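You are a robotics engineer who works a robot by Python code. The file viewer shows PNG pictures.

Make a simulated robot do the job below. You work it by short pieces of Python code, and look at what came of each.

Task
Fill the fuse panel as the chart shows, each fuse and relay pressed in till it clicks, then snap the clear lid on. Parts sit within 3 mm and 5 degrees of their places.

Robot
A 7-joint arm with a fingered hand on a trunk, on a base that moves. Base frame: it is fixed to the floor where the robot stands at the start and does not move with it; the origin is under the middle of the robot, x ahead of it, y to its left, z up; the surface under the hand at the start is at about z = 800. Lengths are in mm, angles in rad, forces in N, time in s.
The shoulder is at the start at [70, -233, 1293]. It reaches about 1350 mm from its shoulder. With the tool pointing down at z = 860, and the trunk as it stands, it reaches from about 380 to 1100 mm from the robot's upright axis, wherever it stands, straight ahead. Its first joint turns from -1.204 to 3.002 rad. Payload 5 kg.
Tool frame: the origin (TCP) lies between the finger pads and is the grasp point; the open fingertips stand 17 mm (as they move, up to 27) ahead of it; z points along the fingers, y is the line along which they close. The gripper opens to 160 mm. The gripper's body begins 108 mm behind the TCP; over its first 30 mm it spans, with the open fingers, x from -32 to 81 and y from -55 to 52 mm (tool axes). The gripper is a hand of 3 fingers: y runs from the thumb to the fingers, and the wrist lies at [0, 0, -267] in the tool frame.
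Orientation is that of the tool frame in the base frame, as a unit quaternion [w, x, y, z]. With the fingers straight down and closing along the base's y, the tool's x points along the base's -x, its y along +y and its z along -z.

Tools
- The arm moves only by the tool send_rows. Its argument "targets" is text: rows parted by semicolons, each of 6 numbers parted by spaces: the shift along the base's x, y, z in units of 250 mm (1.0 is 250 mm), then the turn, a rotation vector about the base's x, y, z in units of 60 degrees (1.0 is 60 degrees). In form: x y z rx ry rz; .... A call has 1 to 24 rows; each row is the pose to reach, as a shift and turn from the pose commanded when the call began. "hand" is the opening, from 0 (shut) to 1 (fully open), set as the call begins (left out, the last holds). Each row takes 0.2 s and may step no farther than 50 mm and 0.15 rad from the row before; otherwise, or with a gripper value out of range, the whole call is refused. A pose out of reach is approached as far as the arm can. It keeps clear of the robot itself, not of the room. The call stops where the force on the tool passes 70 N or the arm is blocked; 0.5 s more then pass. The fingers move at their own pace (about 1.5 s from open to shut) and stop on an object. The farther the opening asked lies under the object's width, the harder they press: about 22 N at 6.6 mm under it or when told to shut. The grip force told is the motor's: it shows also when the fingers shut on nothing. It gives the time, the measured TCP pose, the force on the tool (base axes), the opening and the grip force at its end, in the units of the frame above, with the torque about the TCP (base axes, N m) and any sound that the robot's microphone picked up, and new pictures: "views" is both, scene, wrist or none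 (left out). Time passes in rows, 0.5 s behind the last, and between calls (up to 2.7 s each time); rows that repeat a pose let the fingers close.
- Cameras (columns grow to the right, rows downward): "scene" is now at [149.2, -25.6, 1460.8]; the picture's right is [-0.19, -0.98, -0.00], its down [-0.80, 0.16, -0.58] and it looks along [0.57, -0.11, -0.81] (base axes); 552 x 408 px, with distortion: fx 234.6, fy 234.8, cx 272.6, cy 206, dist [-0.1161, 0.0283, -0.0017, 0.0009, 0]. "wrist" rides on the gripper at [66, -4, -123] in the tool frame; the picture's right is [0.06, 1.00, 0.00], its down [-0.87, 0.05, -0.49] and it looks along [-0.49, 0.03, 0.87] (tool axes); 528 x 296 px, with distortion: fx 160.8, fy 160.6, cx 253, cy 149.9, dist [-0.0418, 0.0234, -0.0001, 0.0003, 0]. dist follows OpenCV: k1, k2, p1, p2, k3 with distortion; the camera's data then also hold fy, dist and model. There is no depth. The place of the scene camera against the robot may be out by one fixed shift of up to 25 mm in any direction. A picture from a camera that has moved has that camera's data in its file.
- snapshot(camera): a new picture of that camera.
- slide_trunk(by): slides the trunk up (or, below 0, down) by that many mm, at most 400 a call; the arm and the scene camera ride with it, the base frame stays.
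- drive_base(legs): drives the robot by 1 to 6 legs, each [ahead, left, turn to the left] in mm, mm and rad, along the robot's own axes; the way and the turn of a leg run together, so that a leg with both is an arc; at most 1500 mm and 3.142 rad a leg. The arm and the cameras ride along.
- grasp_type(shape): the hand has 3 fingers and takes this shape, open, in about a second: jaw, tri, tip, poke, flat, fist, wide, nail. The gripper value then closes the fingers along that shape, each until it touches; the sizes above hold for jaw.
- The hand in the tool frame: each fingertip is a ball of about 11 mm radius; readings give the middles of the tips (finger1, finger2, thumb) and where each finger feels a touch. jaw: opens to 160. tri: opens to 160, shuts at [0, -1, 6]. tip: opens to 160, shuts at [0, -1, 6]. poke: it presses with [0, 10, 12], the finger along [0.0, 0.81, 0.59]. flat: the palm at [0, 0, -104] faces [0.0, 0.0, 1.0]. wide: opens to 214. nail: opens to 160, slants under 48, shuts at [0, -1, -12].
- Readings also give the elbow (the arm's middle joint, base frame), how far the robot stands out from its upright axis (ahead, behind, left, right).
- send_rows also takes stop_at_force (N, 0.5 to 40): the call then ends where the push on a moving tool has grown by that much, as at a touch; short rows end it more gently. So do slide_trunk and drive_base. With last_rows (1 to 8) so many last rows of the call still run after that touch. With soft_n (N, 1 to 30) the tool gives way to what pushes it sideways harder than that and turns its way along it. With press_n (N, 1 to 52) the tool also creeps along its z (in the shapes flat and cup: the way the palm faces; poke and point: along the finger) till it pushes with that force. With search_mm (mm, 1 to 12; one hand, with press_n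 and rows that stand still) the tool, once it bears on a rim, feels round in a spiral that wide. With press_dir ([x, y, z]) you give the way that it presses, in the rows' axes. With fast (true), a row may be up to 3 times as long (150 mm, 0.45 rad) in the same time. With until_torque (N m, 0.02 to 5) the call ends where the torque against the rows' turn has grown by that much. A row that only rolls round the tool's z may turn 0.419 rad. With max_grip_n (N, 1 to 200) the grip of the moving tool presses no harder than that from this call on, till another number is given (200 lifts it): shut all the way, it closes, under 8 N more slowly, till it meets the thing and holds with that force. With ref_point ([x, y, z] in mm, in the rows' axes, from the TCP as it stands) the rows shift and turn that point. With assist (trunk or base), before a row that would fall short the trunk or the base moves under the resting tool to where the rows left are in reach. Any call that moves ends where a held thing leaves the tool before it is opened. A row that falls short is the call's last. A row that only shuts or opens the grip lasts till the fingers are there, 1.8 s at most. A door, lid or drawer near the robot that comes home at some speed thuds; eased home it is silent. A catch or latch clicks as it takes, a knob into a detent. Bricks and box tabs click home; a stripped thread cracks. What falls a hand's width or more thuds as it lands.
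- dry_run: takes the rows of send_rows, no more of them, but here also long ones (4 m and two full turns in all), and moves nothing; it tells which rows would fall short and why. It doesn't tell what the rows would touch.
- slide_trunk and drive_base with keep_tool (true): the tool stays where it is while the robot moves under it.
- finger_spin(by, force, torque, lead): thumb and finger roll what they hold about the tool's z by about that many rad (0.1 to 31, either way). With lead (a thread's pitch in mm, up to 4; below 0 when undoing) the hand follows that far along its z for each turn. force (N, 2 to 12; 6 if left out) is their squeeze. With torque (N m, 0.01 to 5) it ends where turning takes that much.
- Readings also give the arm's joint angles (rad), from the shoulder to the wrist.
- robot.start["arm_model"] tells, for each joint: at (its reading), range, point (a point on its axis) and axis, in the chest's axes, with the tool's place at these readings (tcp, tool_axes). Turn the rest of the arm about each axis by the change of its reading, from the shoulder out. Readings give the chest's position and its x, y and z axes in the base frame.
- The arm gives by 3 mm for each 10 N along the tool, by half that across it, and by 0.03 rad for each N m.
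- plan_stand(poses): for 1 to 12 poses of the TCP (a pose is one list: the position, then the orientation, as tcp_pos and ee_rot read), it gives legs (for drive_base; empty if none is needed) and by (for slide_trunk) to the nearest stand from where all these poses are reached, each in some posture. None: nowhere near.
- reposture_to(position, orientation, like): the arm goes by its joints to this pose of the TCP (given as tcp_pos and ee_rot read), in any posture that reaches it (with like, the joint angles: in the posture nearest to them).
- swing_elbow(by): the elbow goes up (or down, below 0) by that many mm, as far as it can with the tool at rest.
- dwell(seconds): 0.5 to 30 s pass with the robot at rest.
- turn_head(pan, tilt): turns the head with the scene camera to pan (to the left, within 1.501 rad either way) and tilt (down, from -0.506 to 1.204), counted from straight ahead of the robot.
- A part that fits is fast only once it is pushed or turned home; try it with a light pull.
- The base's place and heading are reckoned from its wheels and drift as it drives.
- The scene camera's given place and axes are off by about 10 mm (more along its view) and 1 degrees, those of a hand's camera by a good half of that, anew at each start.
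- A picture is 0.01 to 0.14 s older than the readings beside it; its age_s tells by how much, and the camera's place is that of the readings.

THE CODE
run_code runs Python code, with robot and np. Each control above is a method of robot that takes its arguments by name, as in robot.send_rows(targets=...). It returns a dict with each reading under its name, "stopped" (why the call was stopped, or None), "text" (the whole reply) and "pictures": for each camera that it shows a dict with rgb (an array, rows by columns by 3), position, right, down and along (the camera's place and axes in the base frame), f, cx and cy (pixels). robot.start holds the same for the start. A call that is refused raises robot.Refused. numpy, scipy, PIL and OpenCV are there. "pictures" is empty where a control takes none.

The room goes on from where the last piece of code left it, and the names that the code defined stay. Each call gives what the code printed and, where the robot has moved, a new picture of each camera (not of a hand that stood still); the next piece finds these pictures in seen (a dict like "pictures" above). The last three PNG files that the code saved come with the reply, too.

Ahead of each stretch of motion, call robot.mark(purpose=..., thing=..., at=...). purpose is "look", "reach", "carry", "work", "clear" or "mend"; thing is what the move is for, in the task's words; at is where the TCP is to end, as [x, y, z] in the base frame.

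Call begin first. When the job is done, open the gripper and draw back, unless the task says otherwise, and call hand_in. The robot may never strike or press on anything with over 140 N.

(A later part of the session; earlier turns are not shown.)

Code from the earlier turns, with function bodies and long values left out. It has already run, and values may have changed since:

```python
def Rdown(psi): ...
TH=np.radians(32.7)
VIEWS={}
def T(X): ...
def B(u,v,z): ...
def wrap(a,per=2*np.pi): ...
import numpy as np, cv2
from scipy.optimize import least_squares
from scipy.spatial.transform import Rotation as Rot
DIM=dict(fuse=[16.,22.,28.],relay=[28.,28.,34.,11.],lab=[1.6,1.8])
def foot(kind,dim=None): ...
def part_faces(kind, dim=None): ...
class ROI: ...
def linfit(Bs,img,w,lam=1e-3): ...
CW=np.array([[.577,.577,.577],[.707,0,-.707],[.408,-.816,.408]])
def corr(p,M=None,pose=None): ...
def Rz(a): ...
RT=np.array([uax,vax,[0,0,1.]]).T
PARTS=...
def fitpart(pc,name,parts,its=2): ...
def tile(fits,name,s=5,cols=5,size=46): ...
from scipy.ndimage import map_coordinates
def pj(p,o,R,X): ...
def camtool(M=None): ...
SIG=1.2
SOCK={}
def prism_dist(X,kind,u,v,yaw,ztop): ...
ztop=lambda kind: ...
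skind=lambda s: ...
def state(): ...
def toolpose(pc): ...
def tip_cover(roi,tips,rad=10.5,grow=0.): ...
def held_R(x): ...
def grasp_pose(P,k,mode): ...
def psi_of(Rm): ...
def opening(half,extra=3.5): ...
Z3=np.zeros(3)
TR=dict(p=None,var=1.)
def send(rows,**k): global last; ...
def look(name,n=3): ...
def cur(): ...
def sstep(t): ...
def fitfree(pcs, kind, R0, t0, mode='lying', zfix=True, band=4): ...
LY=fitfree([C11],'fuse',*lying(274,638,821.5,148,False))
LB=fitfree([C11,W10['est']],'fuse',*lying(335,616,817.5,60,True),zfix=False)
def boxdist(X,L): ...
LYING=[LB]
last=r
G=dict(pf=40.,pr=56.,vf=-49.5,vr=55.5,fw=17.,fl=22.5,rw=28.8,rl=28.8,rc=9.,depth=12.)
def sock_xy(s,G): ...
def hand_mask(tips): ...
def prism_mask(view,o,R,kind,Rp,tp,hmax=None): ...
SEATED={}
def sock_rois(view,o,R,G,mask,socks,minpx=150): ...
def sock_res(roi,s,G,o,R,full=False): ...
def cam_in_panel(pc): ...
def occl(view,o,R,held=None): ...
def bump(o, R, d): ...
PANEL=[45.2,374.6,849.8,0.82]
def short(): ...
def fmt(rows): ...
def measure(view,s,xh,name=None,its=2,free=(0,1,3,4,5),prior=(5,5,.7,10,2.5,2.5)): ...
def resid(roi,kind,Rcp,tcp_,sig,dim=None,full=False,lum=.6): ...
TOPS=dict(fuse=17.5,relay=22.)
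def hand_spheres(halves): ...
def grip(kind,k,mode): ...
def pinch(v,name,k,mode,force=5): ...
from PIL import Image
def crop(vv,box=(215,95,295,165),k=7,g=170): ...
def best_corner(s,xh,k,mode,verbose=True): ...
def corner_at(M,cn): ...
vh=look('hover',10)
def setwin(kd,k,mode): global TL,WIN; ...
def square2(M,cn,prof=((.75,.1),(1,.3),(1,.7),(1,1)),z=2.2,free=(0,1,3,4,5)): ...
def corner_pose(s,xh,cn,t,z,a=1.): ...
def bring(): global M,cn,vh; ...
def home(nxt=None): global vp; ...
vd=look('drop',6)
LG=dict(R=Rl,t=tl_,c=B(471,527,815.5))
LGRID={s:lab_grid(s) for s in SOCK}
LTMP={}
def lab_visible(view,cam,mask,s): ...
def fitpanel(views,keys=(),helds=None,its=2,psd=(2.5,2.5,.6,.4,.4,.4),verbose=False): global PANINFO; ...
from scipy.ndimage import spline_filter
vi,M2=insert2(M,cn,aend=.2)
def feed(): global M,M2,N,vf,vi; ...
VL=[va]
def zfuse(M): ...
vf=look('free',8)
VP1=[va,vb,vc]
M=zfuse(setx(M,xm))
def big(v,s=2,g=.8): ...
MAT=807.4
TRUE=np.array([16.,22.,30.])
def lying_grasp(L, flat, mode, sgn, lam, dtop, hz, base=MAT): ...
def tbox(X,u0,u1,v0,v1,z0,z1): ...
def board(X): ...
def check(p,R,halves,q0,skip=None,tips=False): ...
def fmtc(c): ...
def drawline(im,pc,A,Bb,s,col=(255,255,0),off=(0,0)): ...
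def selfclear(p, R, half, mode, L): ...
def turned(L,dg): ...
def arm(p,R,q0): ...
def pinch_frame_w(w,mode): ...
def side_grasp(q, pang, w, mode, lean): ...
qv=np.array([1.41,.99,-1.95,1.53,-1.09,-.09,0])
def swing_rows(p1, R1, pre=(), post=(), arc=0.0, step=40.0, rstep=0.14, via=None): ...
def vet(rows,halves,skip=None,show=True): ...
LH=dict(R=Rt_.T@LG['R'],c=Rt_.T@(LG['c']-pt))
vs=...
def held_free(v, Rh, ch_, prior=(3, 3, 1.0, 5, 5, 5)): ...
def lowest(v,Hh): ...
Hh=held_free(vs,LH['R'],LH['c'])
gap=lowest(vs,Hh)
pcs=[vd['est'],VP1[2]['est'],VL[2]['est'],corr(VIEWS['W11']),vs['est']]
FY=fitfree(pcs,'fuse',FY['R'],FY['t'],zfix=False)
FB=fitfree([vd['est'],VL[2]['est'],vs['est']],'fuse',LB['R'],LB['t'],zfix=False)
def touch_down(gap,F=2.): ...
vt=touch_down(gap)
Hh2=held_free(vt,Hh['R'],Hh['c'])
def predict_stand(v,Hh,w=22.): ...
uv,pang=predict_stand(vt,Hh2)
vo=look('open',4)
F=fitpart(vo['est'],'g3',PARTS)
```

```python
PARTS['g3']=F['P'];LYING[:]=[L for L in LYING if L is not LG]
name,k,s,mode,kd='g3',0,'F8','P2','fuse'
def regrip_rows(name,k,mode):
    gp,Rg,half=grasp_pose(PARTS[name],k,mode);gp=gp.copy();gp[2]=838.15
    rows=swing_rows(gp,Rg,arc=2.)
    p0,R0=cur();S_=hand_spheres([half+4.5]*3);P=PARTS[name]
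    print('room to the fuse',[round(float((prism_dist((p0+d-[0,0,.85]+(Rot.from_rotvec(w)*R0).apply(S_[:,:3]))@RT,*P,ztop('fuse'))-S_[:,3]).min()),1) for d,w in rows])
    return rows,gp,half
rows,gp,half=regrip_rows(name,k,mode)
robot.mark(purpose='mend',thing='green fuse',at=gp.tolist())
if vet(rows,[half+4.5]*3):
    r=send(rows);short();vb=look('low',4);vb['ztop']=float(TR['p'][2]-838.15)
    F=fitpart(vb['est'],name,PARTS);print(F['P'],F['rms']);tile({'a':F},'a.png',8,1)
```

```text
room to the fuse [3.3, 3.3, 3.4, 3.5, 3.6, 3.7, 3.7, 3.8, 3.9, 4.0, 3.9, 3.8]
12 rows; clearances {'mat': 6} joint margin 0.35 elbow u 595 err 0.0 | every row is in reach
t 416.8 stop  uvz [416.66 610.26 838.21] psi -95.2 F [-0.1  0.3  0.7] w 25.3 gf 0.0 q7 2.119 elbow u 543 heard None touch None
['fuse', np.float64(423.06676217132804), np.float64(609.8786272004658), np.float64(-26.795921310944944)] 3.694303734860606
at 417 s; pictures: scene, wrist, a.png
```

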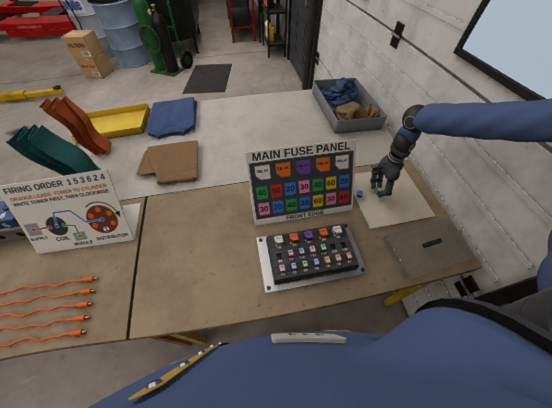

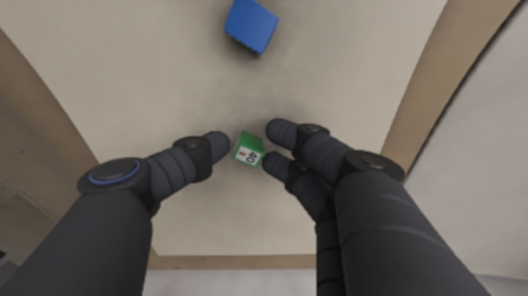

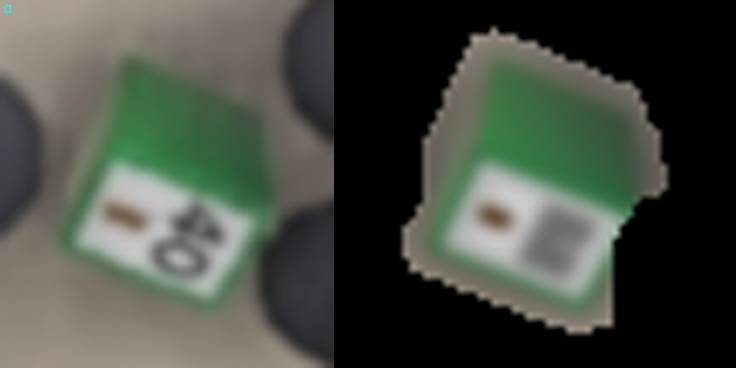

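```python
PARTS['g3']=F['P'];VG=[vb]
vc,h=pinch(vb,name,k,mode);tile({'a':h},'b.png',8,1)
setwin(kd,k,mode);cn=best_corner(s,h['x'],k,mode)
Rpan=RT@Rz(np.radians(PANEL[3]));P0=B(*PANEL[:3]);p0,R0=cur()
for c in ((1,1),(-1,1),(1,-1)):
  for a in (1,0):
    p,R=corner_pose(s,h['x'],c,-1.,5,a);d=P0+Rpan@p-p0;w=Rot.from_matrix(Rpan@R@R0.as_matrix().T).as_rotvec()
    print(c,a,arm(P0+Rpan@p,Rpan@R,np.array(last['joint angles']))[0].round(2),robot.dry_run(targets=fmt([(np.array([0,0,70.]),Z3),(np.r_[d[:2],70],w),(d,w)]))['text'].split('\n')[0][:150])
```

```text
before the pinch off by [ 1.55  0.36 -0.84  0.8 ] rms 3.8
t 417.9 stop  uvz [415.51 610.66 837.88] psi -95.4 F [ 0.5 -0.4  0.2] w 13.0 gf 0.7 q7 2.122 elbow u 543 heard None touch [None, [-12.3, 11.3, 5.2], [-4.0, -10.0, 5.1]]
t 418.8 stop  uvz [415.44 610.6  837.77] psi -95.4 F [1.  0.9 0.2] w 10.7 gf 5.3 q7 2.122 elbow u 543 heard None touch [None, [-12.2, 12.1, 5.1], [-4.0, -9.6, 4.7]]
held [ -7.56   1.11  -0.04 -25.07   2.86   0.46] rms 4.8 tips [[14.7, 7.3, 5.0], [-15.1, 20.4, 6.7], [0.4, -17.7, 5.6]]
corner clearances {(1, 1): 2.1, (1, -1): -0.3, (-1, 1): 2.2, (-1, -1): 0.1} -> (-1, 1)
(1, 1) 1 [ 1.41  0.66 -1.99  2.27 -1.08 -0.39  2.63] every row is in reach
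(1, 1) 0 [ 1.52  0.48 -2.14  2.29 -1.12 -0.47  2.85] every row is in reach
(-1, 1) 1 [ 1.6   0.34 -2.22  2.22 -1.14 -0.29  2.94] every row is in reach
(-1, 1) 0 [ 1.52  0.49 -2.14  2.29 -1.12 -0.47  2.85] every row is in reach
(1, -1) 1 [ 1.38  0.66 -2.01  2.34 -1.09 -0.62  2.69] every row is in reach
(1, -1) 0 [ 1.52  0.48 -2.14  2.28 -1.12 -0.46  2.85] every row is in reach
at 419 s; pictures: scene, wrist, b.png
```

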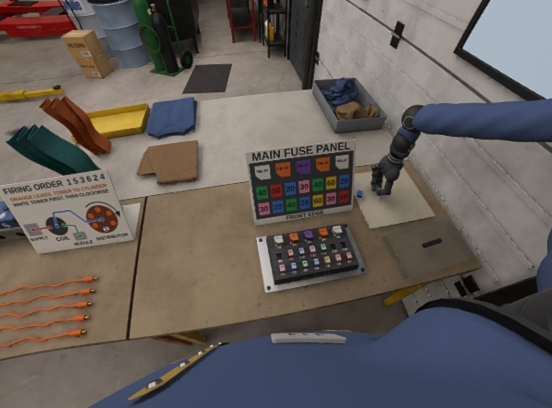

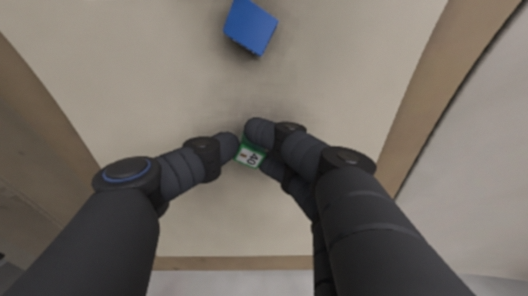

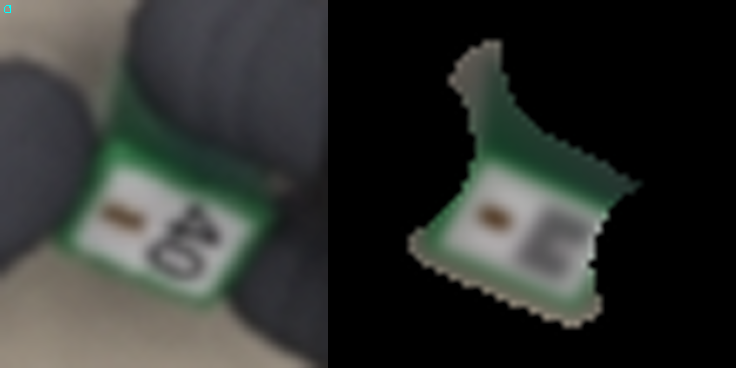

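```python
def part_rois(view,cam,held,nmax=5):
    o,R=cam;base=hand_mask(view['tips'])
    if held is not None: ot,Rt=camtool();base=base|prism_mask(view,ot,Rt,held[0],held_R(held[1]),held[1][:3])
    PM={q:prism_mask(view,o,R,skind(q),np.eye(3),np.r_[sock_xy(q,G),t],t) for q,t in SEATED.items()};out=[]
    dil=lambda m,n:cv2.dilate(m.astype(np.uint8),cv2.getStructuringElement(cv2.MORPH_ELLIPSE,(n,n)))>0
    base=dil(base,5)
    for q,m in PM.items():
        if m.sum()<250 or SEATED[q]>TOPS[skind(q)]+1: continue
        oth=np.any([v for a,v in PM.items() if a!=q],0);w=dil(m,5)&~base&~dil(oth,3)
        if (w&m).sum()<.55*m.sum() or m[0].any() or m[-1].any() or m[:,0].any() or m[:,-1].any(): continue
        ys,xs=np.nonzero(m);roi=ROI(view,(max(xs.min()-7,0),max(ys.min()-7,0),min(xs.max()+8,528),min(ys.max()+8,296)));x0,y0,x1,y1=roi.box
        Y_,X_=np.mgrid[-1:1:roi.h*1j,-1:1:roi.w*1j];roi.poly=[np.ones_like(X_),X_,Y_];roi.sh=[];roi.wt=w[y0:y1,x0:x1]*1.;out.append(((w&m).sum(),q,roi))
    return {q:r for _,q,r in sorted(out,key=lambda t:-t[0])[:nmax]}
DIMS={'fuse':[*DIM['fuse'][:2],16.9],'relay':[*DIM['relay'][:2],21.8,DIM['relay'][3]],'lab':DIM['lab']}
def fitpanel(views,keys=(),helds=None,its=2,psd=(2.5,2.5,.6,.4,.4,.4),verbose=False,wp=.45):
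    view=views[0];cam=cam_in_panel(view);tot=np.zeros(6);g_=spline_filter(view['f32'].mean(2),3);psd=np.array(psd);held=helds[0] if helds else None
    for it in range(its+1):
        mask=occl(view,*cam,held);RO=sock_rois(view,*cam,G,mask,[s for s in SOCK if s not in SEATED]);LB_={};PR=part_rois(view,cam,held) if wp else {}
        for s in LTMP:
            r=lab_visible(view,cam,mask,s)
            if r is not None and r[0].mean()>.55 and r[1]>.45:
                ok=r[0];A=np.c_[LTMP[s][0][ok],np.ones(ok.sum()),LGRID[s][1][ok]];LB_[s]=(LGRID[s][0][ok],np.eye(ok.sum())-A@np.linalg.pinv(A),.45*min(r[1],LTMP[s][1]))
        def f(d):
            o,R=bump(*cam,d);out=[sock_res(r_,s,G,o,R) for s,r_ in RO.items()]
            for X,Pm,w in LB_.values(): out.append(w*Pm@map_coordinates(g_,pj(view,o,R,X).T[::-1],order=3,prefilter=False))
            for q,roi in PR.items(): kq=skind(q);out.append(wp*resid(roi,kq,R.T,R.T@(np.r_[sock_xy(q,G),DIMS[kq][2]]-o),SIG,DIMS))
            return np.concatenate(out+[(tot+d)/psd*12])
        def jac(d):
            f0=f(d);return np.stack([(f(d+.1*e)-f0)/.1 for e in np.eye(6)],1)
        s_=least_squares(f,np.zeros(6),jac,loss='soft_l1',f_scale=5,max_nfev=10,xtol=1e-3,ftol=1e-4);cam=bump(*cam,s_.x);tot+=s_.x
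    global PANINFO
    PANINFO=dict(labels=list(LB_),parts=list(PR),socks=list(RO),sd=np.sqrt(np.diag(np.linalg.inv(s_.jac.T@s_.jac)))*9,mask=mask,moved=tot)
    RO=dict(RO);RO.update({'L'+s:None for s in LB_});RO.update({'P'+s:None for s in PR})
    return [cam],G,[RO]
del SEATED['F7'];xh7=np.array([-7.46,-.31,.94,-202.4,1.6,-.2])
for vv_ in (VIEWS['hover'],VIEWS['near'],VIEWS['in']):
    Mq=measure(vv_,'F7',xh7,free=(0,1,3));print('   ',PANINFO['labels'],PANINFO['parts'],PANINFO['socks'],PANINFO['sd'])
SEATED['F7']=17.5
```

```text
held [  -7.43   -0.25    0.94 -202.83    1.6    -0.2 ] rms 6.1 | foot [-1.54 -3.27 13.22] top [ 1.95 -0.79 40.38] turn [-5.07  7.39  1.82] | sockets 9 panel [ 45.72 376.05 850.52] [ 0.53 -0.53  0.59]
    ['F14', 'R5'] ['R5', 'R4', 'F5', 'F4', 'F3'] ['F7', 'F14'] [0.1  0.04 0.17 0.32 0.34 0.18]
held [  -7.48   -0.28    0.94 -202.73    1.6    -0.2 ] rms 6.3 | foot [-0.01  0.7   6.97] top [ 2.24  3.18 34.27] turn [-5.16  4.71  0.44] | sockets 8 panel [ 45.65 374.76 850.89] [1.03 0.07 0.59]
    ['F14', 'R5'] ['R5', 'F6', 'F5', 'F4', 'F3'] ['F14'] [0.09 0.04 0.14 0.34 0.31 0.19]
held [  -8.57   -0.22    0.94 -204.23    1.6    -0.2 ] rms 5.1 | foot [ 0.14  0.08 -2.95] top [ 0.2   0.33 24.55] turn [-0.5   0.12 -1.49] | sockets 8 panel [ 44.88 374.46 851.19] [0.77 0.06 0.72]
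    ['R5', 'F6'] ['R5', 'F6', 'F5', 'F4', 'F3'] ['F14'] [0.07 0.05 0.13 0.31 0.27 0.17]
at 419 s; pictures: none, as the robot has not moved
```

```python
fitpanel.__defaults__=((),None,2,(2.5,2.5,.25,.12,.12,.2),False,.3)
bc0=best_corner
best_corner=lambda *a,**kw:(1,1)
h['x'][5]+=.5
bring();print(PANINFO['labels'],PANINFO['parts'],PANINFO['socks'],PANINFO['sd'])
best_corner=bc0
```

```text
transit rows 20 turn 31 chart clearance 36 bulge 0.5
t 423.2 stop  uvz [-78.89 368.19 891.61] psi -64.5 F [0.6 0.1 0. ] w 10.1 gf 5.3 q7 2.651 elbow u 377 heard None touch [None, [-12.0, 12.2, 6.4], [-3.6, -8.9, 5.2]]
held [ -7.5    1.18  -0.04 -25.91   3.65   0.16] rms 4.1 | foot [-2.84 -0.87 13.46] top [ 0.68  1.75 40.61] turn [-5.53  7.33 -0.73] | sockets 10 panel [ 46.25 372.16 849.95] [-0.    0.1   0.78]
corner [-3.08 -1.24  9.59]
{'F12': 16.7, 'F11': 16.7, 'R1': None, 'R3': 21.7, 'F1': 17.5, 'F2': None, 'F3': None, 'F10': 16.6, 'R2': 22.5, 'F4': None, 'R5': 20.2, 'R4': 21.8, 'F9': 17.1, 'F5': None, 'F6': None, 'F7': None}
['R2', 'R3', 'R4', 'F13'] ['R2', 'R3', 'R4', 'F1', 'F9'] ['F14'] [0.1  0.09 0.17 0.09 0.23 0.18]
at 423 s; pictures: scene, wrist, a.png, b.png
```

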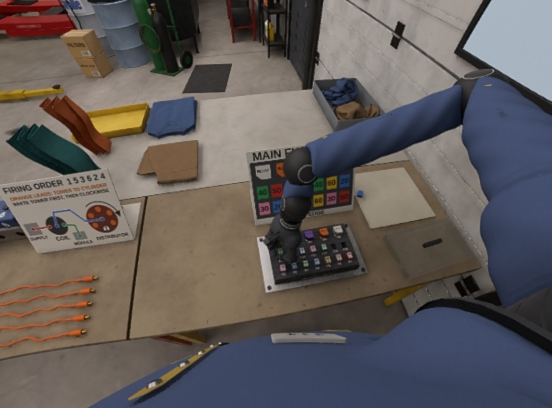

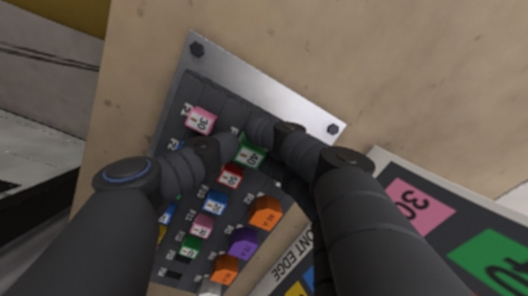

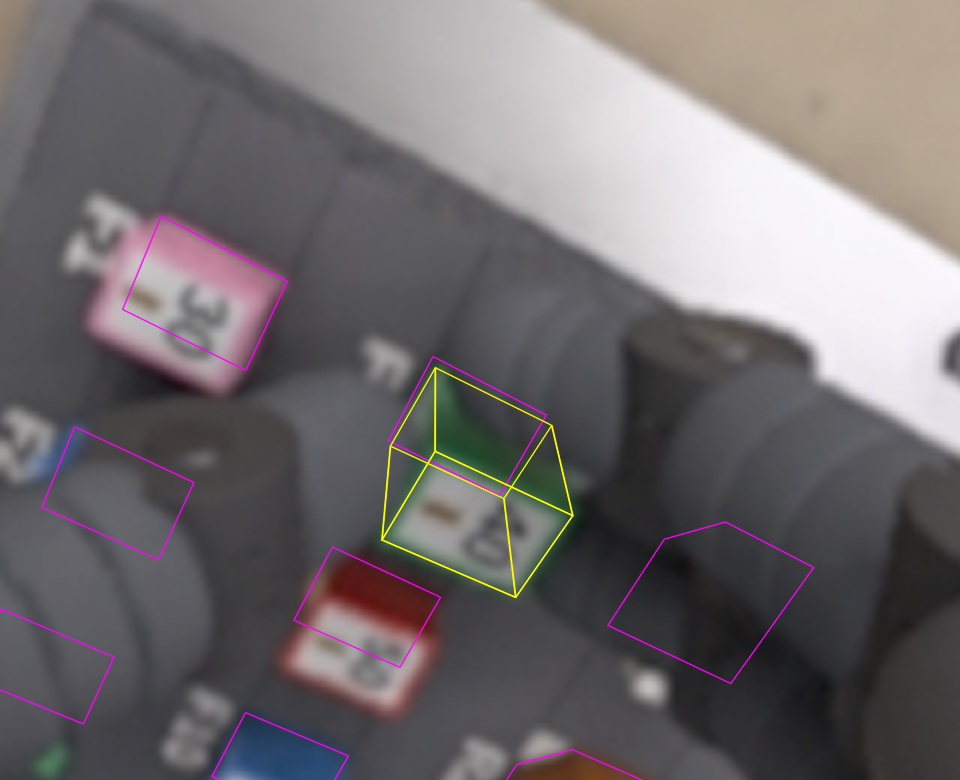

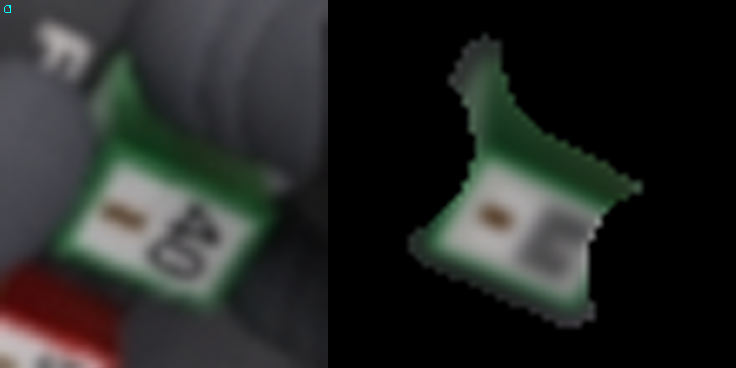

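```python
vn,M=square2(M,cn,free=(0,1,3));print(PANINFO['labels'],PANINFO['parts'],PANINFO['socks'])
```

```text
t 424.3 stop  uvz [-77.63 367.53 884.62] psi -63.9 F [-0.6 -0.1 -0.3] w 10.1 gf 5.1 q7 2.623 elbow u 379 heard None touch [None, [-11.8, 11.8, 6.3], [-3.3, -9.0, 5.4]]
held [ -7.47   1.2   -0.04 -25.82   3.65   0.16] rms 3.8 | foot [-1.69 -0.56  6.74] top [ 1.98  1.58 33.91] turn [-4.48  7.68  0.07] | sockets 9 panel [ 46.29 372.35 850.07] [-0.    0.02  0.85]
   square asked [ 1.63 -0.47 -7.58] [1.07 0.2  0.65] miss [-0.24  0.21  0.84] [ 0.01  0.18 -0.02]
  corner at [-2.08 -0.77  3.02] want [-1.7 -1. ]
['R2', 'R3', 'R4'] ['R2', 'R3', 'R4', 'F1', 'F9'] ['F14']
at 424 s; pictures: scene, wrist, a.png
```

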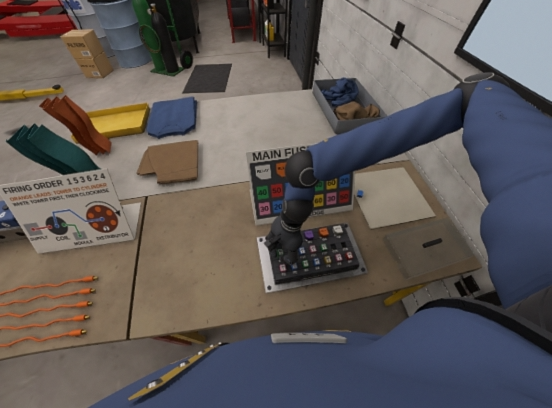

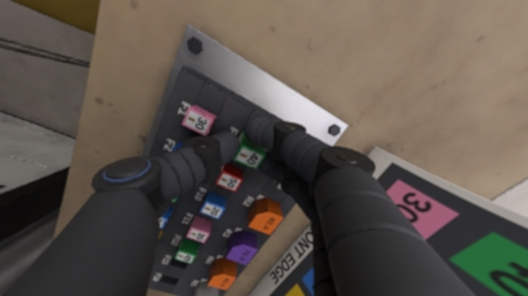

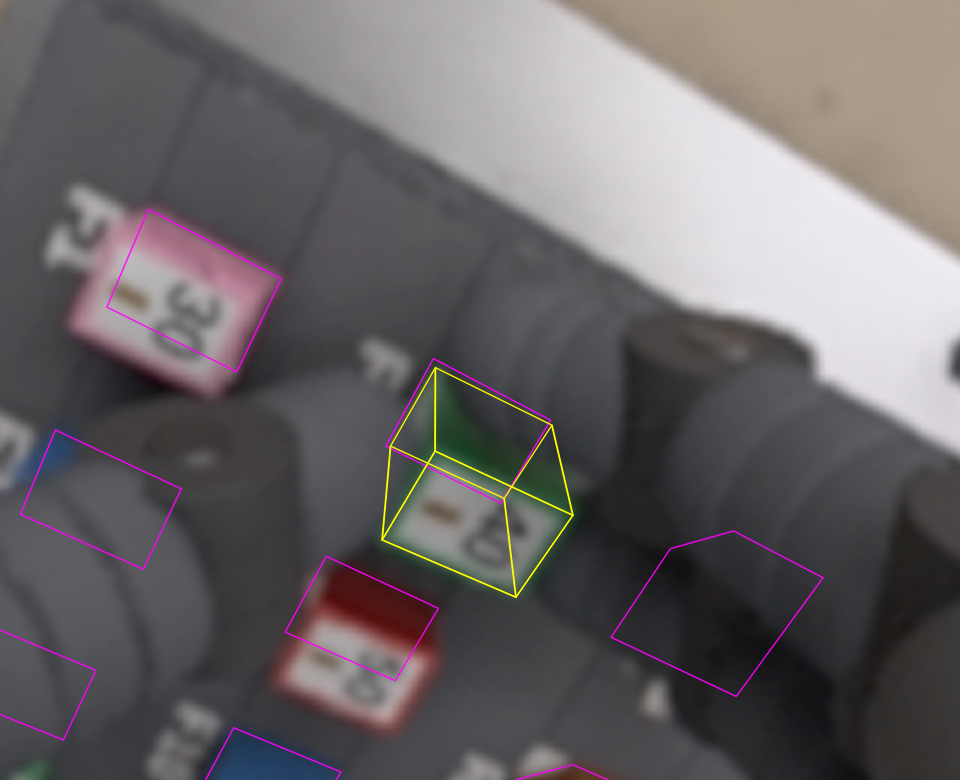

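```python
M=zfuse(M);print(corner_at(M,cn));VPAN=[vh,vn];feed();VPAN+=[vi,vf]
```

```text
[-2.08 -0.77  2.9 ]
t 427.1 stop  uvz [-79.72 366.89 875.34] psi -63.3 F [ 0.6 -1.3  1.7] w 10.2 gf 5.3 q7 2.824 elbow u 310 heard None touch [None, [-12.3, 12.1, 6.4], [-3.5, -8.9, 4.8]]
held [ -7.67   1.09  -0.04 -25.21   3.65   0.16] rms 3.9 | foot [ 0.71  0.34 -2.03] top [ 0.7   0.47 25.47] turn [-0.28 -0.02  0.54] | sockets 8 panel [ 46.14 372.49 850.04] [-0.01  0.02  0.87]
   insert asked [-2.04 -1.06 -9.96] [ 4.48 -7.68 -0.07] miss [ 0.47 -0.06  0.5 ] [-0.29 -0.02 -0.04]
label in hand [ -8.19   1.12   0.84 -25.14] was [ -7.47   1.2   -0.04 -25.82] 3.48
t 429.2 stop  uvz [-80.24 367.52 895.89] psi -63.4 F [ 0.3  0.4 -0.3] w 19.8 gf 0.1 q7 2.855 elbow u 312 heard None touch None
F8 top at [ 0.    0.79 25.54] sd [0.09 0.09 0.  ] turn [-1.11 -0.07  1.48] rms 3.3 tool [-7.39 -2.66 45.03]
at 429 s; pictures: scene, wrist, a.png, b.png
```

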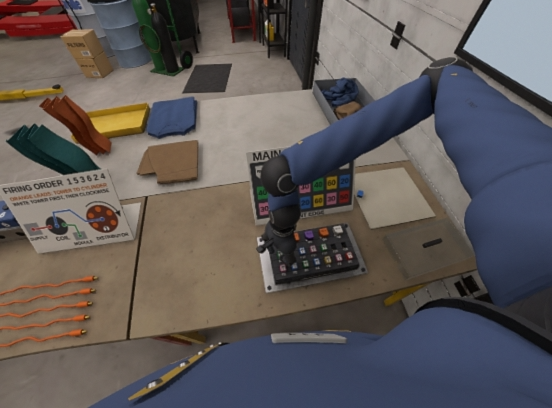

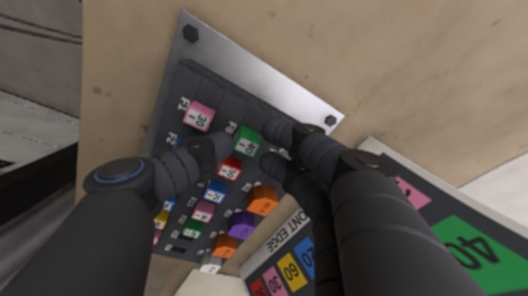

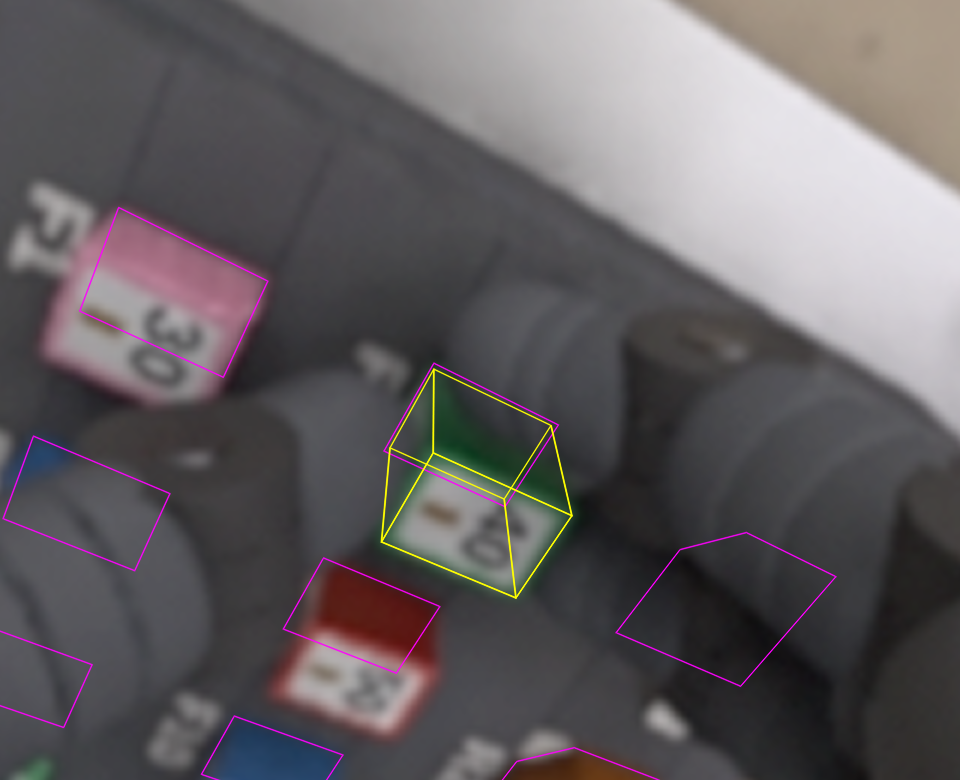

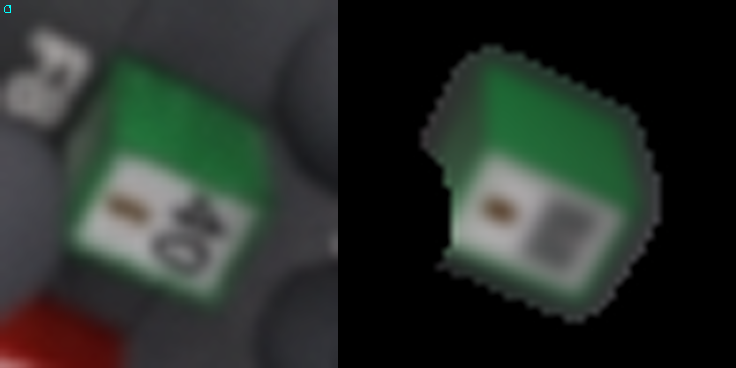

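```python
home()
LY.update(R=FY['R'],t=FY['t'],c=FY['c']);LB.update(R=FB['R'],t=FB['t']-[0,0,.6],c=FB['c']-[0,0,.6]);PLATE=803.3
def room(Xb,r,skip=None):
    X=Xb@RT
    d=dict(mat=tbox(X,311,640,450,760,790,MAT),table=X[:,2]-801.5,board=board(X),foot=tbox(X,-120,283,540,735,790,PLATE),wedge=tbox(X,-120,207,560,705,800,1000),panel=tbox(X,-108,198,282,466,800,874),lid=np.minimum(tbox(X,350,666,215,415,800,846),tbox(X,465,552,302,328,800,864)),wall=765-X[:,0],bin=tbox(X,380,780,830,1200,800,920))
    for i,L in enumerate(LYING):
        if L is not skip: d['l%d'%i]=boxdist(X,L)
    return {k_:float((v-r).min()) for k_,v in d.items()}
ch=np.array(last['chest position'])
for mode_,pang,sg in (('P1',321,1),('P2',141,-1)):
    for lean in (32,38,44):
      for hz in (15,17):
        p,R,half=side_grasp(np.r_[LY['c'][:2],PLATE+hz],pang,30,mode_,sg*lean);c=check(p,R,[half+4]*3,qv,LY)
        print(mode_,pang,lean,hz,'psi',round(np.degrees(wrap(psi_of(R)-TH))),'self',round(selfclear(p,R,half,mode_,LY),1),fmtc(c))
for dg in (20,28):
  for lam in (-50,-60):
    p,R,half=lying_grasp(turned(LY,dg),False,'P2',-1,np.radians(lam),18,16.5,base=PLATE);c=check(p,R,[half+5]*3,qv,LY)
    print(dg,lam,'psi',round(np.degrees(wrap(psi_of(R)-TH))),'self',round(selfclear(p,R,half,'P2',turned(LY,dg)),1),fmtc(c))
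```

```text
t 432.2 stop stopped in row 12: the force on the tool changed b uvz [-77.34 375.61 885.5 ] psi -63.3 F [ 0.8 -0.5  3.4] w 0.0 gf 4.6 q7 2.806 elbow u 318 heard snap touch [None, None, [-0.4, -3.5, 12.3]]
  tool over panel 34.5 heard snap tips [[14.9, 5.3, 5.1], [-14.6, 6.6, 5.5], [-0.2, -7.1, 4.3]]
P1 321 32 15 psi 126 self 3.1 q [ 1.47  0.68 -2.25  1.07 -1.18  0.75 -1.78] err 0.0 margin 0.28(j5) elbow [ 386.  436. 1398.] | {'mat': 10, 'table': 5, 'board': 9, 'foot': 3, 'l0': 9}
P1 321 32 17 psi 126 self 3.9 q [ 1.48  0.69 -2.25  1.07 -1.18  0.75 -1.78] err 0.0 margin 0.28(j5) elbow [ 387.  436. 1399.] | {'mat': 11, 'table': 7, 'board': 8, 'foot': 5, 'l0': 10}
P1 321 38 15 psi 127 self 2.8 q [ 1.47  0.59 -2.4   0.94 -1.18  0.98 -1.86] err 0.0 margin 0.17(j3) elbow [ 345.  461. 1389.] | {'mat': 10, 'table': 5, 'board': 13, 'foot': 3, 'l0': 8}
P1 321 38 17 psi 127 self 3.9 q [ 1.47  0.59 -2.4   0.94 -1.18  0.98 -1.86] err 0.0 margin 0.17(j3) elbow [ 346.  461. 1391.] | {'mat': 12, 'table': 7, 'board': 12, 'foot': 5, 'l0': 10}
P1 321 44 15 psi 129 self 2.7 q [ 1.45  0.48 -2.57  0.8  -1.15  1.27 -1.93] err 31.3 margin 0.00(j3) elbow [ 295.  485. 1371.] | {'mat': 10, 'table': 5, 'board': 17, 'foot': 3, 'l0': 7}
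P1 321 44 17 psi 129 self 4.2 q [ 1.45  0.48 -2.57  0.81 -1.15  1.27 -1.93] err 30.4 margin 0.00(j3) elbow [ 296.  485. 1373.] | {'mat': 12, 'table': 7, 'board': 16, 'foot': 5, 'l0': 9}
P2 141 32 15 psi -24 self 2.9 q [ 1.45  0.75 -2.17  1.11 -1.15  0.72  0.72] err 0.0 margin 0.31(j5) elbow [ 416.  412. 1392.] | {'mat': 6, 'table': 5, 'board': -1, 'foot': 6, 'wedge': 8, 'l0': 1}
P2 141 32 17 psi -24 self 3.7 q [ 1.45  0.76 -2.17  1.11 -1.16  0.72  0.72] err 0.0 margin 0.31(j5) elbow [ 416.  412. 1394.] | {'mat': 8, 'table': 7, 'board': -1, 'foot': 8, 'wedge': 8, 'l0': 2}
P2 141 38 15 psi -25 self 2.6 q [ 1.45  0.67 -2.3   0.98 -1.16  0.94  0.65] err 0.0 margin 0.26(j3) elbow [ 379.  439. 1387.] | {'mat': 5, 'table': 5, 'board': 8, 'foot': 6, 'wedge': 13, 'l0': -1}
P2 141 38 17 psi -25 self 3.8 q [ 1.46  0.67 -2.3   0.98 -1.16  0.94  0.65] err 0.0 margin 0.26(j3) elbow [ 380.  439. 1388.] | {'mat': 7, 'table': 7, 'board': 8, 'foot': 8, 'wedge': 13, 'l0': 1}
P2 141 44 15 psi -27 self 2.6 q [ 1.45  0.56 -2.51  0.86 -1.09  1.21  0.62] err 0.0 margin 0.05(j3) elbow [ 334.  465. 1377.] | {'mat': 5, 'table': 4, 'board': 19, 'foot': 6, 'wedge': 17, 'l0': -3}
P2 141 44 17 psi -27 self 4.0 q [ 1.45  0.56 -2.51  0.87 -1.1   1.21  0.62] err 0.0 margin 0.05(j3) elbow [ 335.  465. 1379.] | {'mat': 6, 'table': 6, 'board': 18, 'foot': 8, 'wedge': 17, 'l0': -2}
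20 -50 psi -93 self 1.4 q [ 0.66  1.18 -1.15  1.46 -0.63  0.5   1.69] err 0.0 margin 0.84(j5) elbow [ 565.  150. 1283.] | {'mat': 15, 'table': 6, 'board': 7, 'foot': 4, 'l0': 24}
20 -60 psi -97 self 3.7 q [ 0.55  1.15 -1.06  1.38 -0.56  0.68  1.65] err 0.0 margin 0.91(j5) elbow [ 558.  140. 1257.] | {'mat': 7, 'table': 5, 'board': 10, 'foot': 4, 'l0': 23}
28 -50 psi -85 self 1.4 q [ 0.8   1.15 -1.29  1.37 -0.73  0.6   1.55] err 0.0 margin 0.74(j5) elbow [ 555.  185. 1290.] | {'mat': 12, 'table': 6, 'board': 15, 'foot': 4, 'l0': 17}
28 -60 psi -89 self 3.7 q [ 0.73  1.12 -1.23  1.27 -0.68  0.8   1.51] err 0.0 margin 0.79(j5) elbow [ 547.  182. 1266.] | {'mat': 5, 'table': 5, 'board': 19, 'foot': 4, 'l0': 16}
at 432 s; pictures: scene, wrist
```

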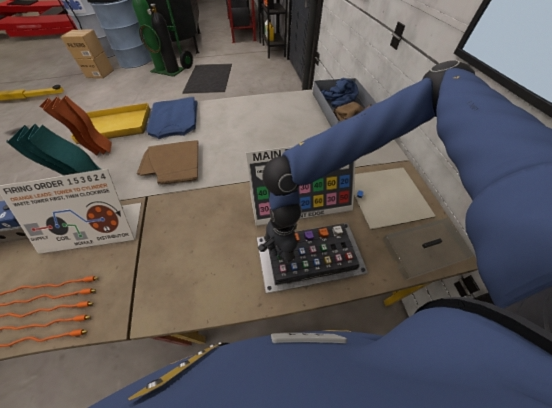

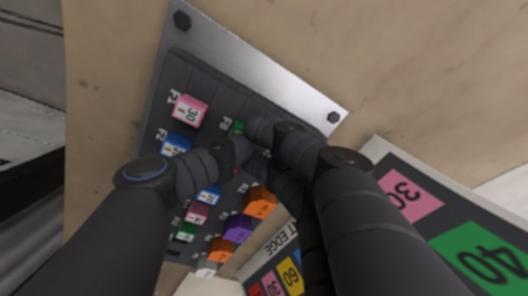

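```python
from scipy.interpolate import CubicSpline
def flow(pts,R1,dpsi,pre=(),step=46.,rstep=.145,turn=(0,1),tilt=(0,1),nmax=24):
    # a smooth path through points (table frame); yaw and lean change over their own shares of the way
    p0,R0=cur();R0=R0.as_matrix();a=T(p0)+(np.array(pre[-1]) if len(pre) else 0);Q=np.array([a]+list(pts),float);L=np.r_[0,np.cumsum(np.linalg.norm(np.diff(Q,axis=0),axis=1))]
    from scipy.interpolate import PchipInterpolator
    cs=PchipInterpolator(L/L[-1],Q)
    def split(R):
        t=Rot.align_vectors([R[:,2]],[[0,0,-1.]])[0];return t.as_rotvec(),psi_of(t.inv().as_matrix()@R)
    t0,y0=split(R0);t1,y1=split(R1);dy=wrap(y1-y0-dpsi)+dpsi
    ramp=lambda s_,r:(lambda x:.5*x+.5*sstep(x))(np.clip((s_-r[0])/(r[1]-r[0]),0,1))
    for rs in (rstep,.17,.2,.23,.27,.32):
        for n in range(2,60):
            acc=min(.3,2.2/n);sp=np.minimum(1,np.minimum((np.arange(n)+.7)/n,(n-np.arange(n)-.3)/n)/acc);s_=np.cumsum(sp)/sp.sum();P=cs(s_)
            Rs=[Rot.from_rotvec(t0+(t1-t0)*ramp(x,tilt))*Rdown(y0+dy*ramp(x,turn)) for x in s_]
            st=max((b*c.inv()).magnitude() for b,c in zip(Rs,[Rot.from_matrix(R0)]+Rs[:-1]))
            if np.linalg.norm(np.diff(np.r_[a[None],P],axis=0),axis=1).max()<=step and st<=rs: break
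        if n+len(pre)<=nmax: break
    return [(RT@np.array(d,float),Z3) for d in pre]+[(RT@x-p0,Rot.from_matrix(R_.as_matrix()@R0.T).as_rotvec()) for x,R_ in zip(P,Rs)],st>.149
LEAN=36
pg,Rg,half=side_grasp(np.r_[LY['c'][:2],PLATE+16],321,30,'P1',LEAN);pg=pg+[0,0,.85]
ppre=pg-Rg[:,2]*26+B(6,3,8)
print(T(pg),T(ppre))
rows,fast=flow([(60,400,915),(330,500,915),(385,640,895),T(ppre)],Rg,np.radians(190),pre=[(0,0,10),(0,0,22)],turn=(0,.92),tilt=(.45,.95))
print(fast);vet(rows,[half+4]*3,LY)
p0,R0=cur()
for d,w in rows[-9:]:
    c=check(p0+d,(Rot.from_rotvec(w)*R0).as_matrix(),[half+4]*3,qv,None);print(T(p0+d).round(),{a:round(b) for a,b in c['d'].items() if b<45})
for t in (.25,.5,.75,1):
    c=check(ppre+(pg-ppre)*t-[0,0,.85],Rg,[half+4]*3,qv,LY);S_=hand_spheres([half+4]*3);print(t,{a:round(b) for a,b in c['d'].items() if b<25},(boxdist((ppre+(pg-ppre)*t+S_[:,:3]@Rg.T)@RT,LY)-S_[:,3]).min().round(1))
```

```text
[270.44 639.65 831.4 ] [285.25 655.17 860.42]
True
24 rows; clearances {'board': 19, 'panel': 0, 'l0': 21} joint margin 0.06 elbow u 583 err 0.0 | every row is in reach
[339. 512. 915.] {}
[356. 547. 912.] {}
[371. 587. 907.] {}
[381. 622. 901.] {}
[385. 640. 895.] {}
[371. 648. 886.] {}
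[336. 653. 875.] {'mat': 44, 'l0': 34}
[301. 655. 865.] {'mat': 37, 'table': 40, 'board': 27, 'foot': 38, 'l0': 22, 'l1': 26}
[285. 655. 860.] {'mat': 33, 'table': 36, 'board': 19, 'foot': 34, 'wedge': 44, 'l0': 24, 'l1': 20}
0.25 {'board': 17, 'l0': 19} 12.1
0.5 {'mat': 19, 'table': 20, 'board': 15, 'foot': 18, 'l0': 16} 6.2
0.75 {'mat': 14, 'table': 13, 'board': 13, 'foot': 11, 'l0': 13} 3.9
1 {'mat': 11, 'table': 6, 'board': 11, 'foot': 4, 'l0': 9} 4.4
at 432 s; pictures: scene, wrist
```

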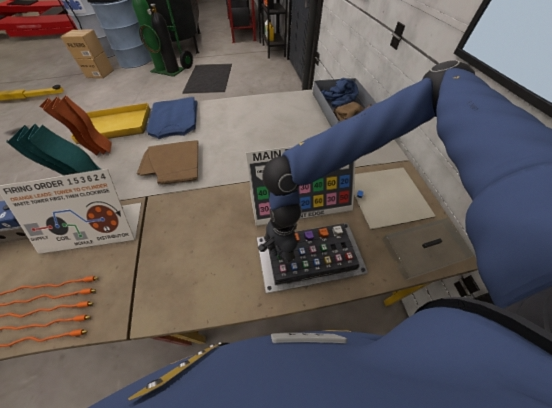

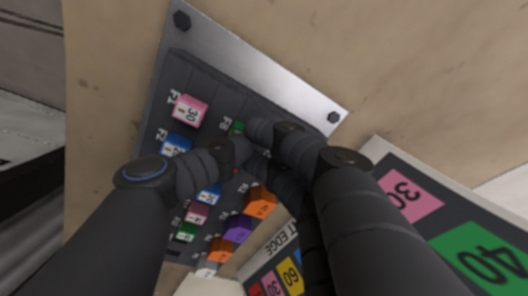

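```python
ppre=pg-Rg[:,2]*26+B(16,5,8)
rows,fast=flow([(60,400,915),(325,497,915),(368,610,895),(345,655,875),T(ppre)],Rg,np.radians(190),pre=[(0,0,10),(0,0,22)],turn=(0,.92),tilt=(.45,.95))
robot.mark(purpose='mend',thing='yellow fuse',at=pg.tolist())
if vet(rows,[half+4]*3,LY):
    r=send(rows,hand=opening(half,4),fast=bool(fast));short();state()
    va=look('pre',5)
    Fl=fitfree([va['est']],'fuse',LY['R'],LY['t']);print(T(Fl['c']),np.degrees(np.arctan2(*(RT.T@Fl['R'][:,2])[1::-1])),Fl['rms']);tile(Fl['fits'],'b.png',8,1)
    im=big(va,2.4);pc=va['est'];drawline(im,pc,B(279,541,808),B(279,700,1062),2.4);drawline(im,pc,B(283,540,803),B(283,735,803),2.4,(0,255,255));drawline(im,pc,B(207,560,803),B(207,705,803),2.4,(0,255,255));drawline(im,pc,B(311,450,MAT),B(311,760,MAT),2.4,(255,0,255));Image.fromarray(im).save('a.png')
```

```text
24 rows; clearances {'board': 27, 'panel': 0, 'l0': 19} joint margin 0.06 elbow u 582 err 0.0 | every row is in reach
t 438.3 stop  uvz [295.07 657.85 860.16] psi 127.1 F [-0.3 -0.1  0.3] w 32.9 gf 0.1 q7 -1.936 elbow u 355 heard None touch None
t 438.3 stop None uvz [295.07 657.85 860.16] psi 127.13 tilt [-19.3  -27.94] F [-0.28 -0.06  0.3 ] w 32.9 gf 0.1 
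  tips [[15.4, 27.0, 7.4], [-14.7, 26.7, 7.5], [0.4, -29.3, 5.1]] q [1.499, 0.609, -2.351, 0.92, -1.29, 0.934, -1.936] elbow [ 355.  458. 1408.]
[271.96 638.3  814.15] 140.6802029739003 2.2790997974901757
at 438 s; pictures: scene, wrist, b.png, a.png
```

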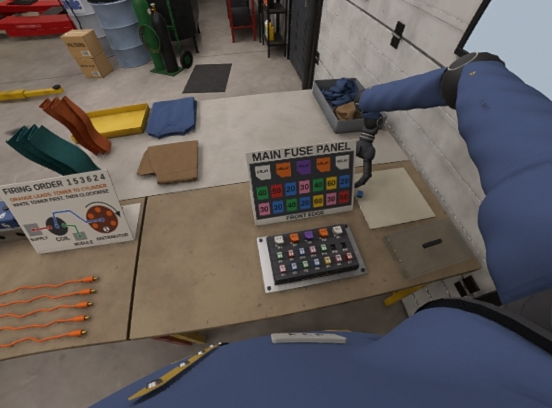

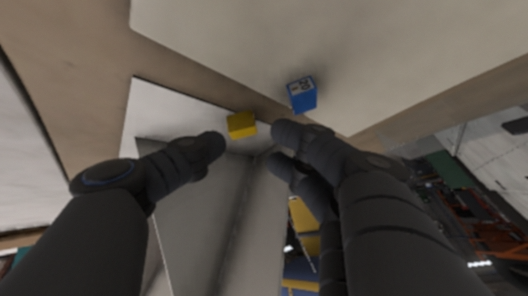

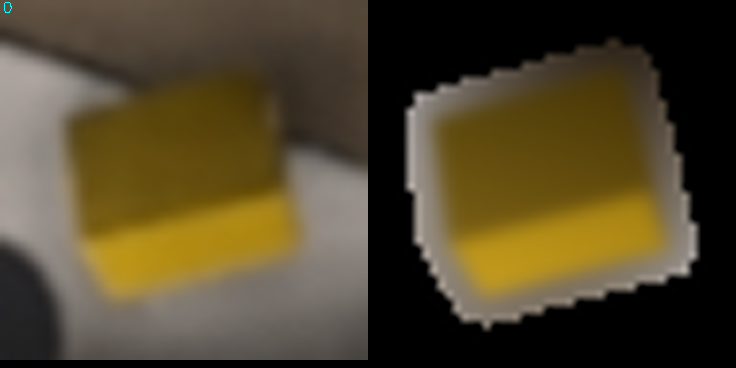

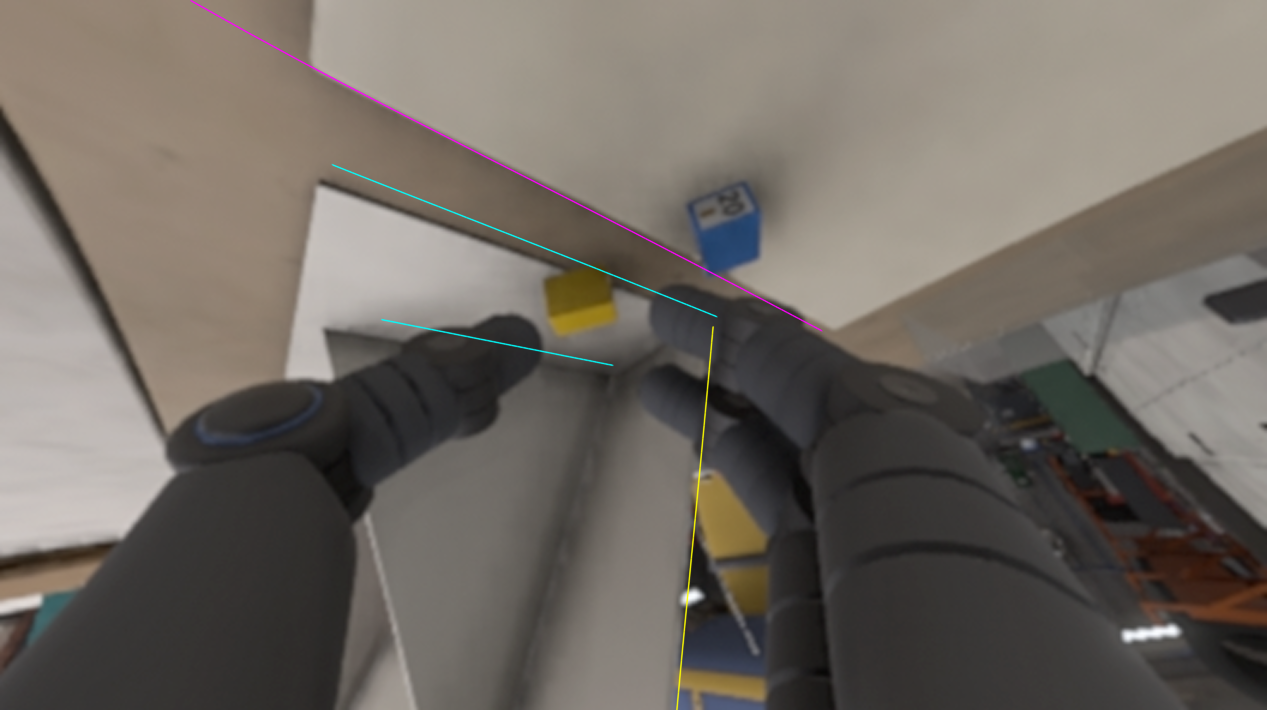

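```python
LY.update(R=Fl['R'],t=Fl['t'],c=Fl['c'])
pg,Rg,half=side_grasp(np.r_[LY['c'][:2],PLATE+15.5],320.7,30,'P1',LEAN)
p0,R0=toolpose(va['est']);pc0,Rc0=cur();pg_cmd=pg+(pc0-p0)+[0,0,.4];Rg_cmd=Rg@R0.T@Rc0.as_matrix()
rows=swing_rows(pg_cmd,Rg_cmd,step=11,via=pg_cmd-Rg[:,2]*16+[0,0,6])
S_=hand_spheres([half+4]*3);print([round(float((boxdist((pc0+d+S_[:,:3]@Rg.T)@RT,LY)-S_[:,3]).min()),1) for d,w in rows])
if vet(rows,[half+4]*3,LY):
    r=send(rows,stop_at_force=3);short();vb=look('low',5)
    Fl=fitfree([vb['est']],'fuse',LY['R'],LY['t']);tile(Fl['fits'],'b.png',8,1)
    p0,R0=toolpose(vb['est']);m,Ft,half=pinch_frame_w(30,'P1');print(T(Fl['c']),'pinch point in the fuse',Fl['R'].T@(p0+R0@m-Fl['c']),'axis',Fl['R'].T@R0@Ft[:,0],(RT.T@Fl['R']).round(2),last['fingertips'])
```

```text
[20.0, 12.9, 6.7, 4.2, 4.4, 4.4]
6 rows; clearances {'mat': 11, 'table': 5, 'board': 10, 'foot': 3, 'wedge': 27, 'l0': 9} joint margin 0.12 elbow u 361 err 0.0 | every row is in reach
t 440.7 stop  uvz [269.15 638.96 829.96] psi 127.1 F [-0.3 -0.1  0.7] w 32.9 gf 0.1 q7 -1.848 elbow u 368 heard None touch None
[272.65 639.02 814.15] pinch point in the fuse [1.47 4.36 0.04] axis [-0.  0. -1.] [[-0.63  0.   -0.78]
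 [-0.78  0.    0.63]
 [ 0.    1.    0.  ]] [[15.4, 27.0, 7.4], [-14.7, 26.7, 7.5], [0.4, -29.3, 5.1]]
at 441 s; pictures: scene, wrist, b.png
```

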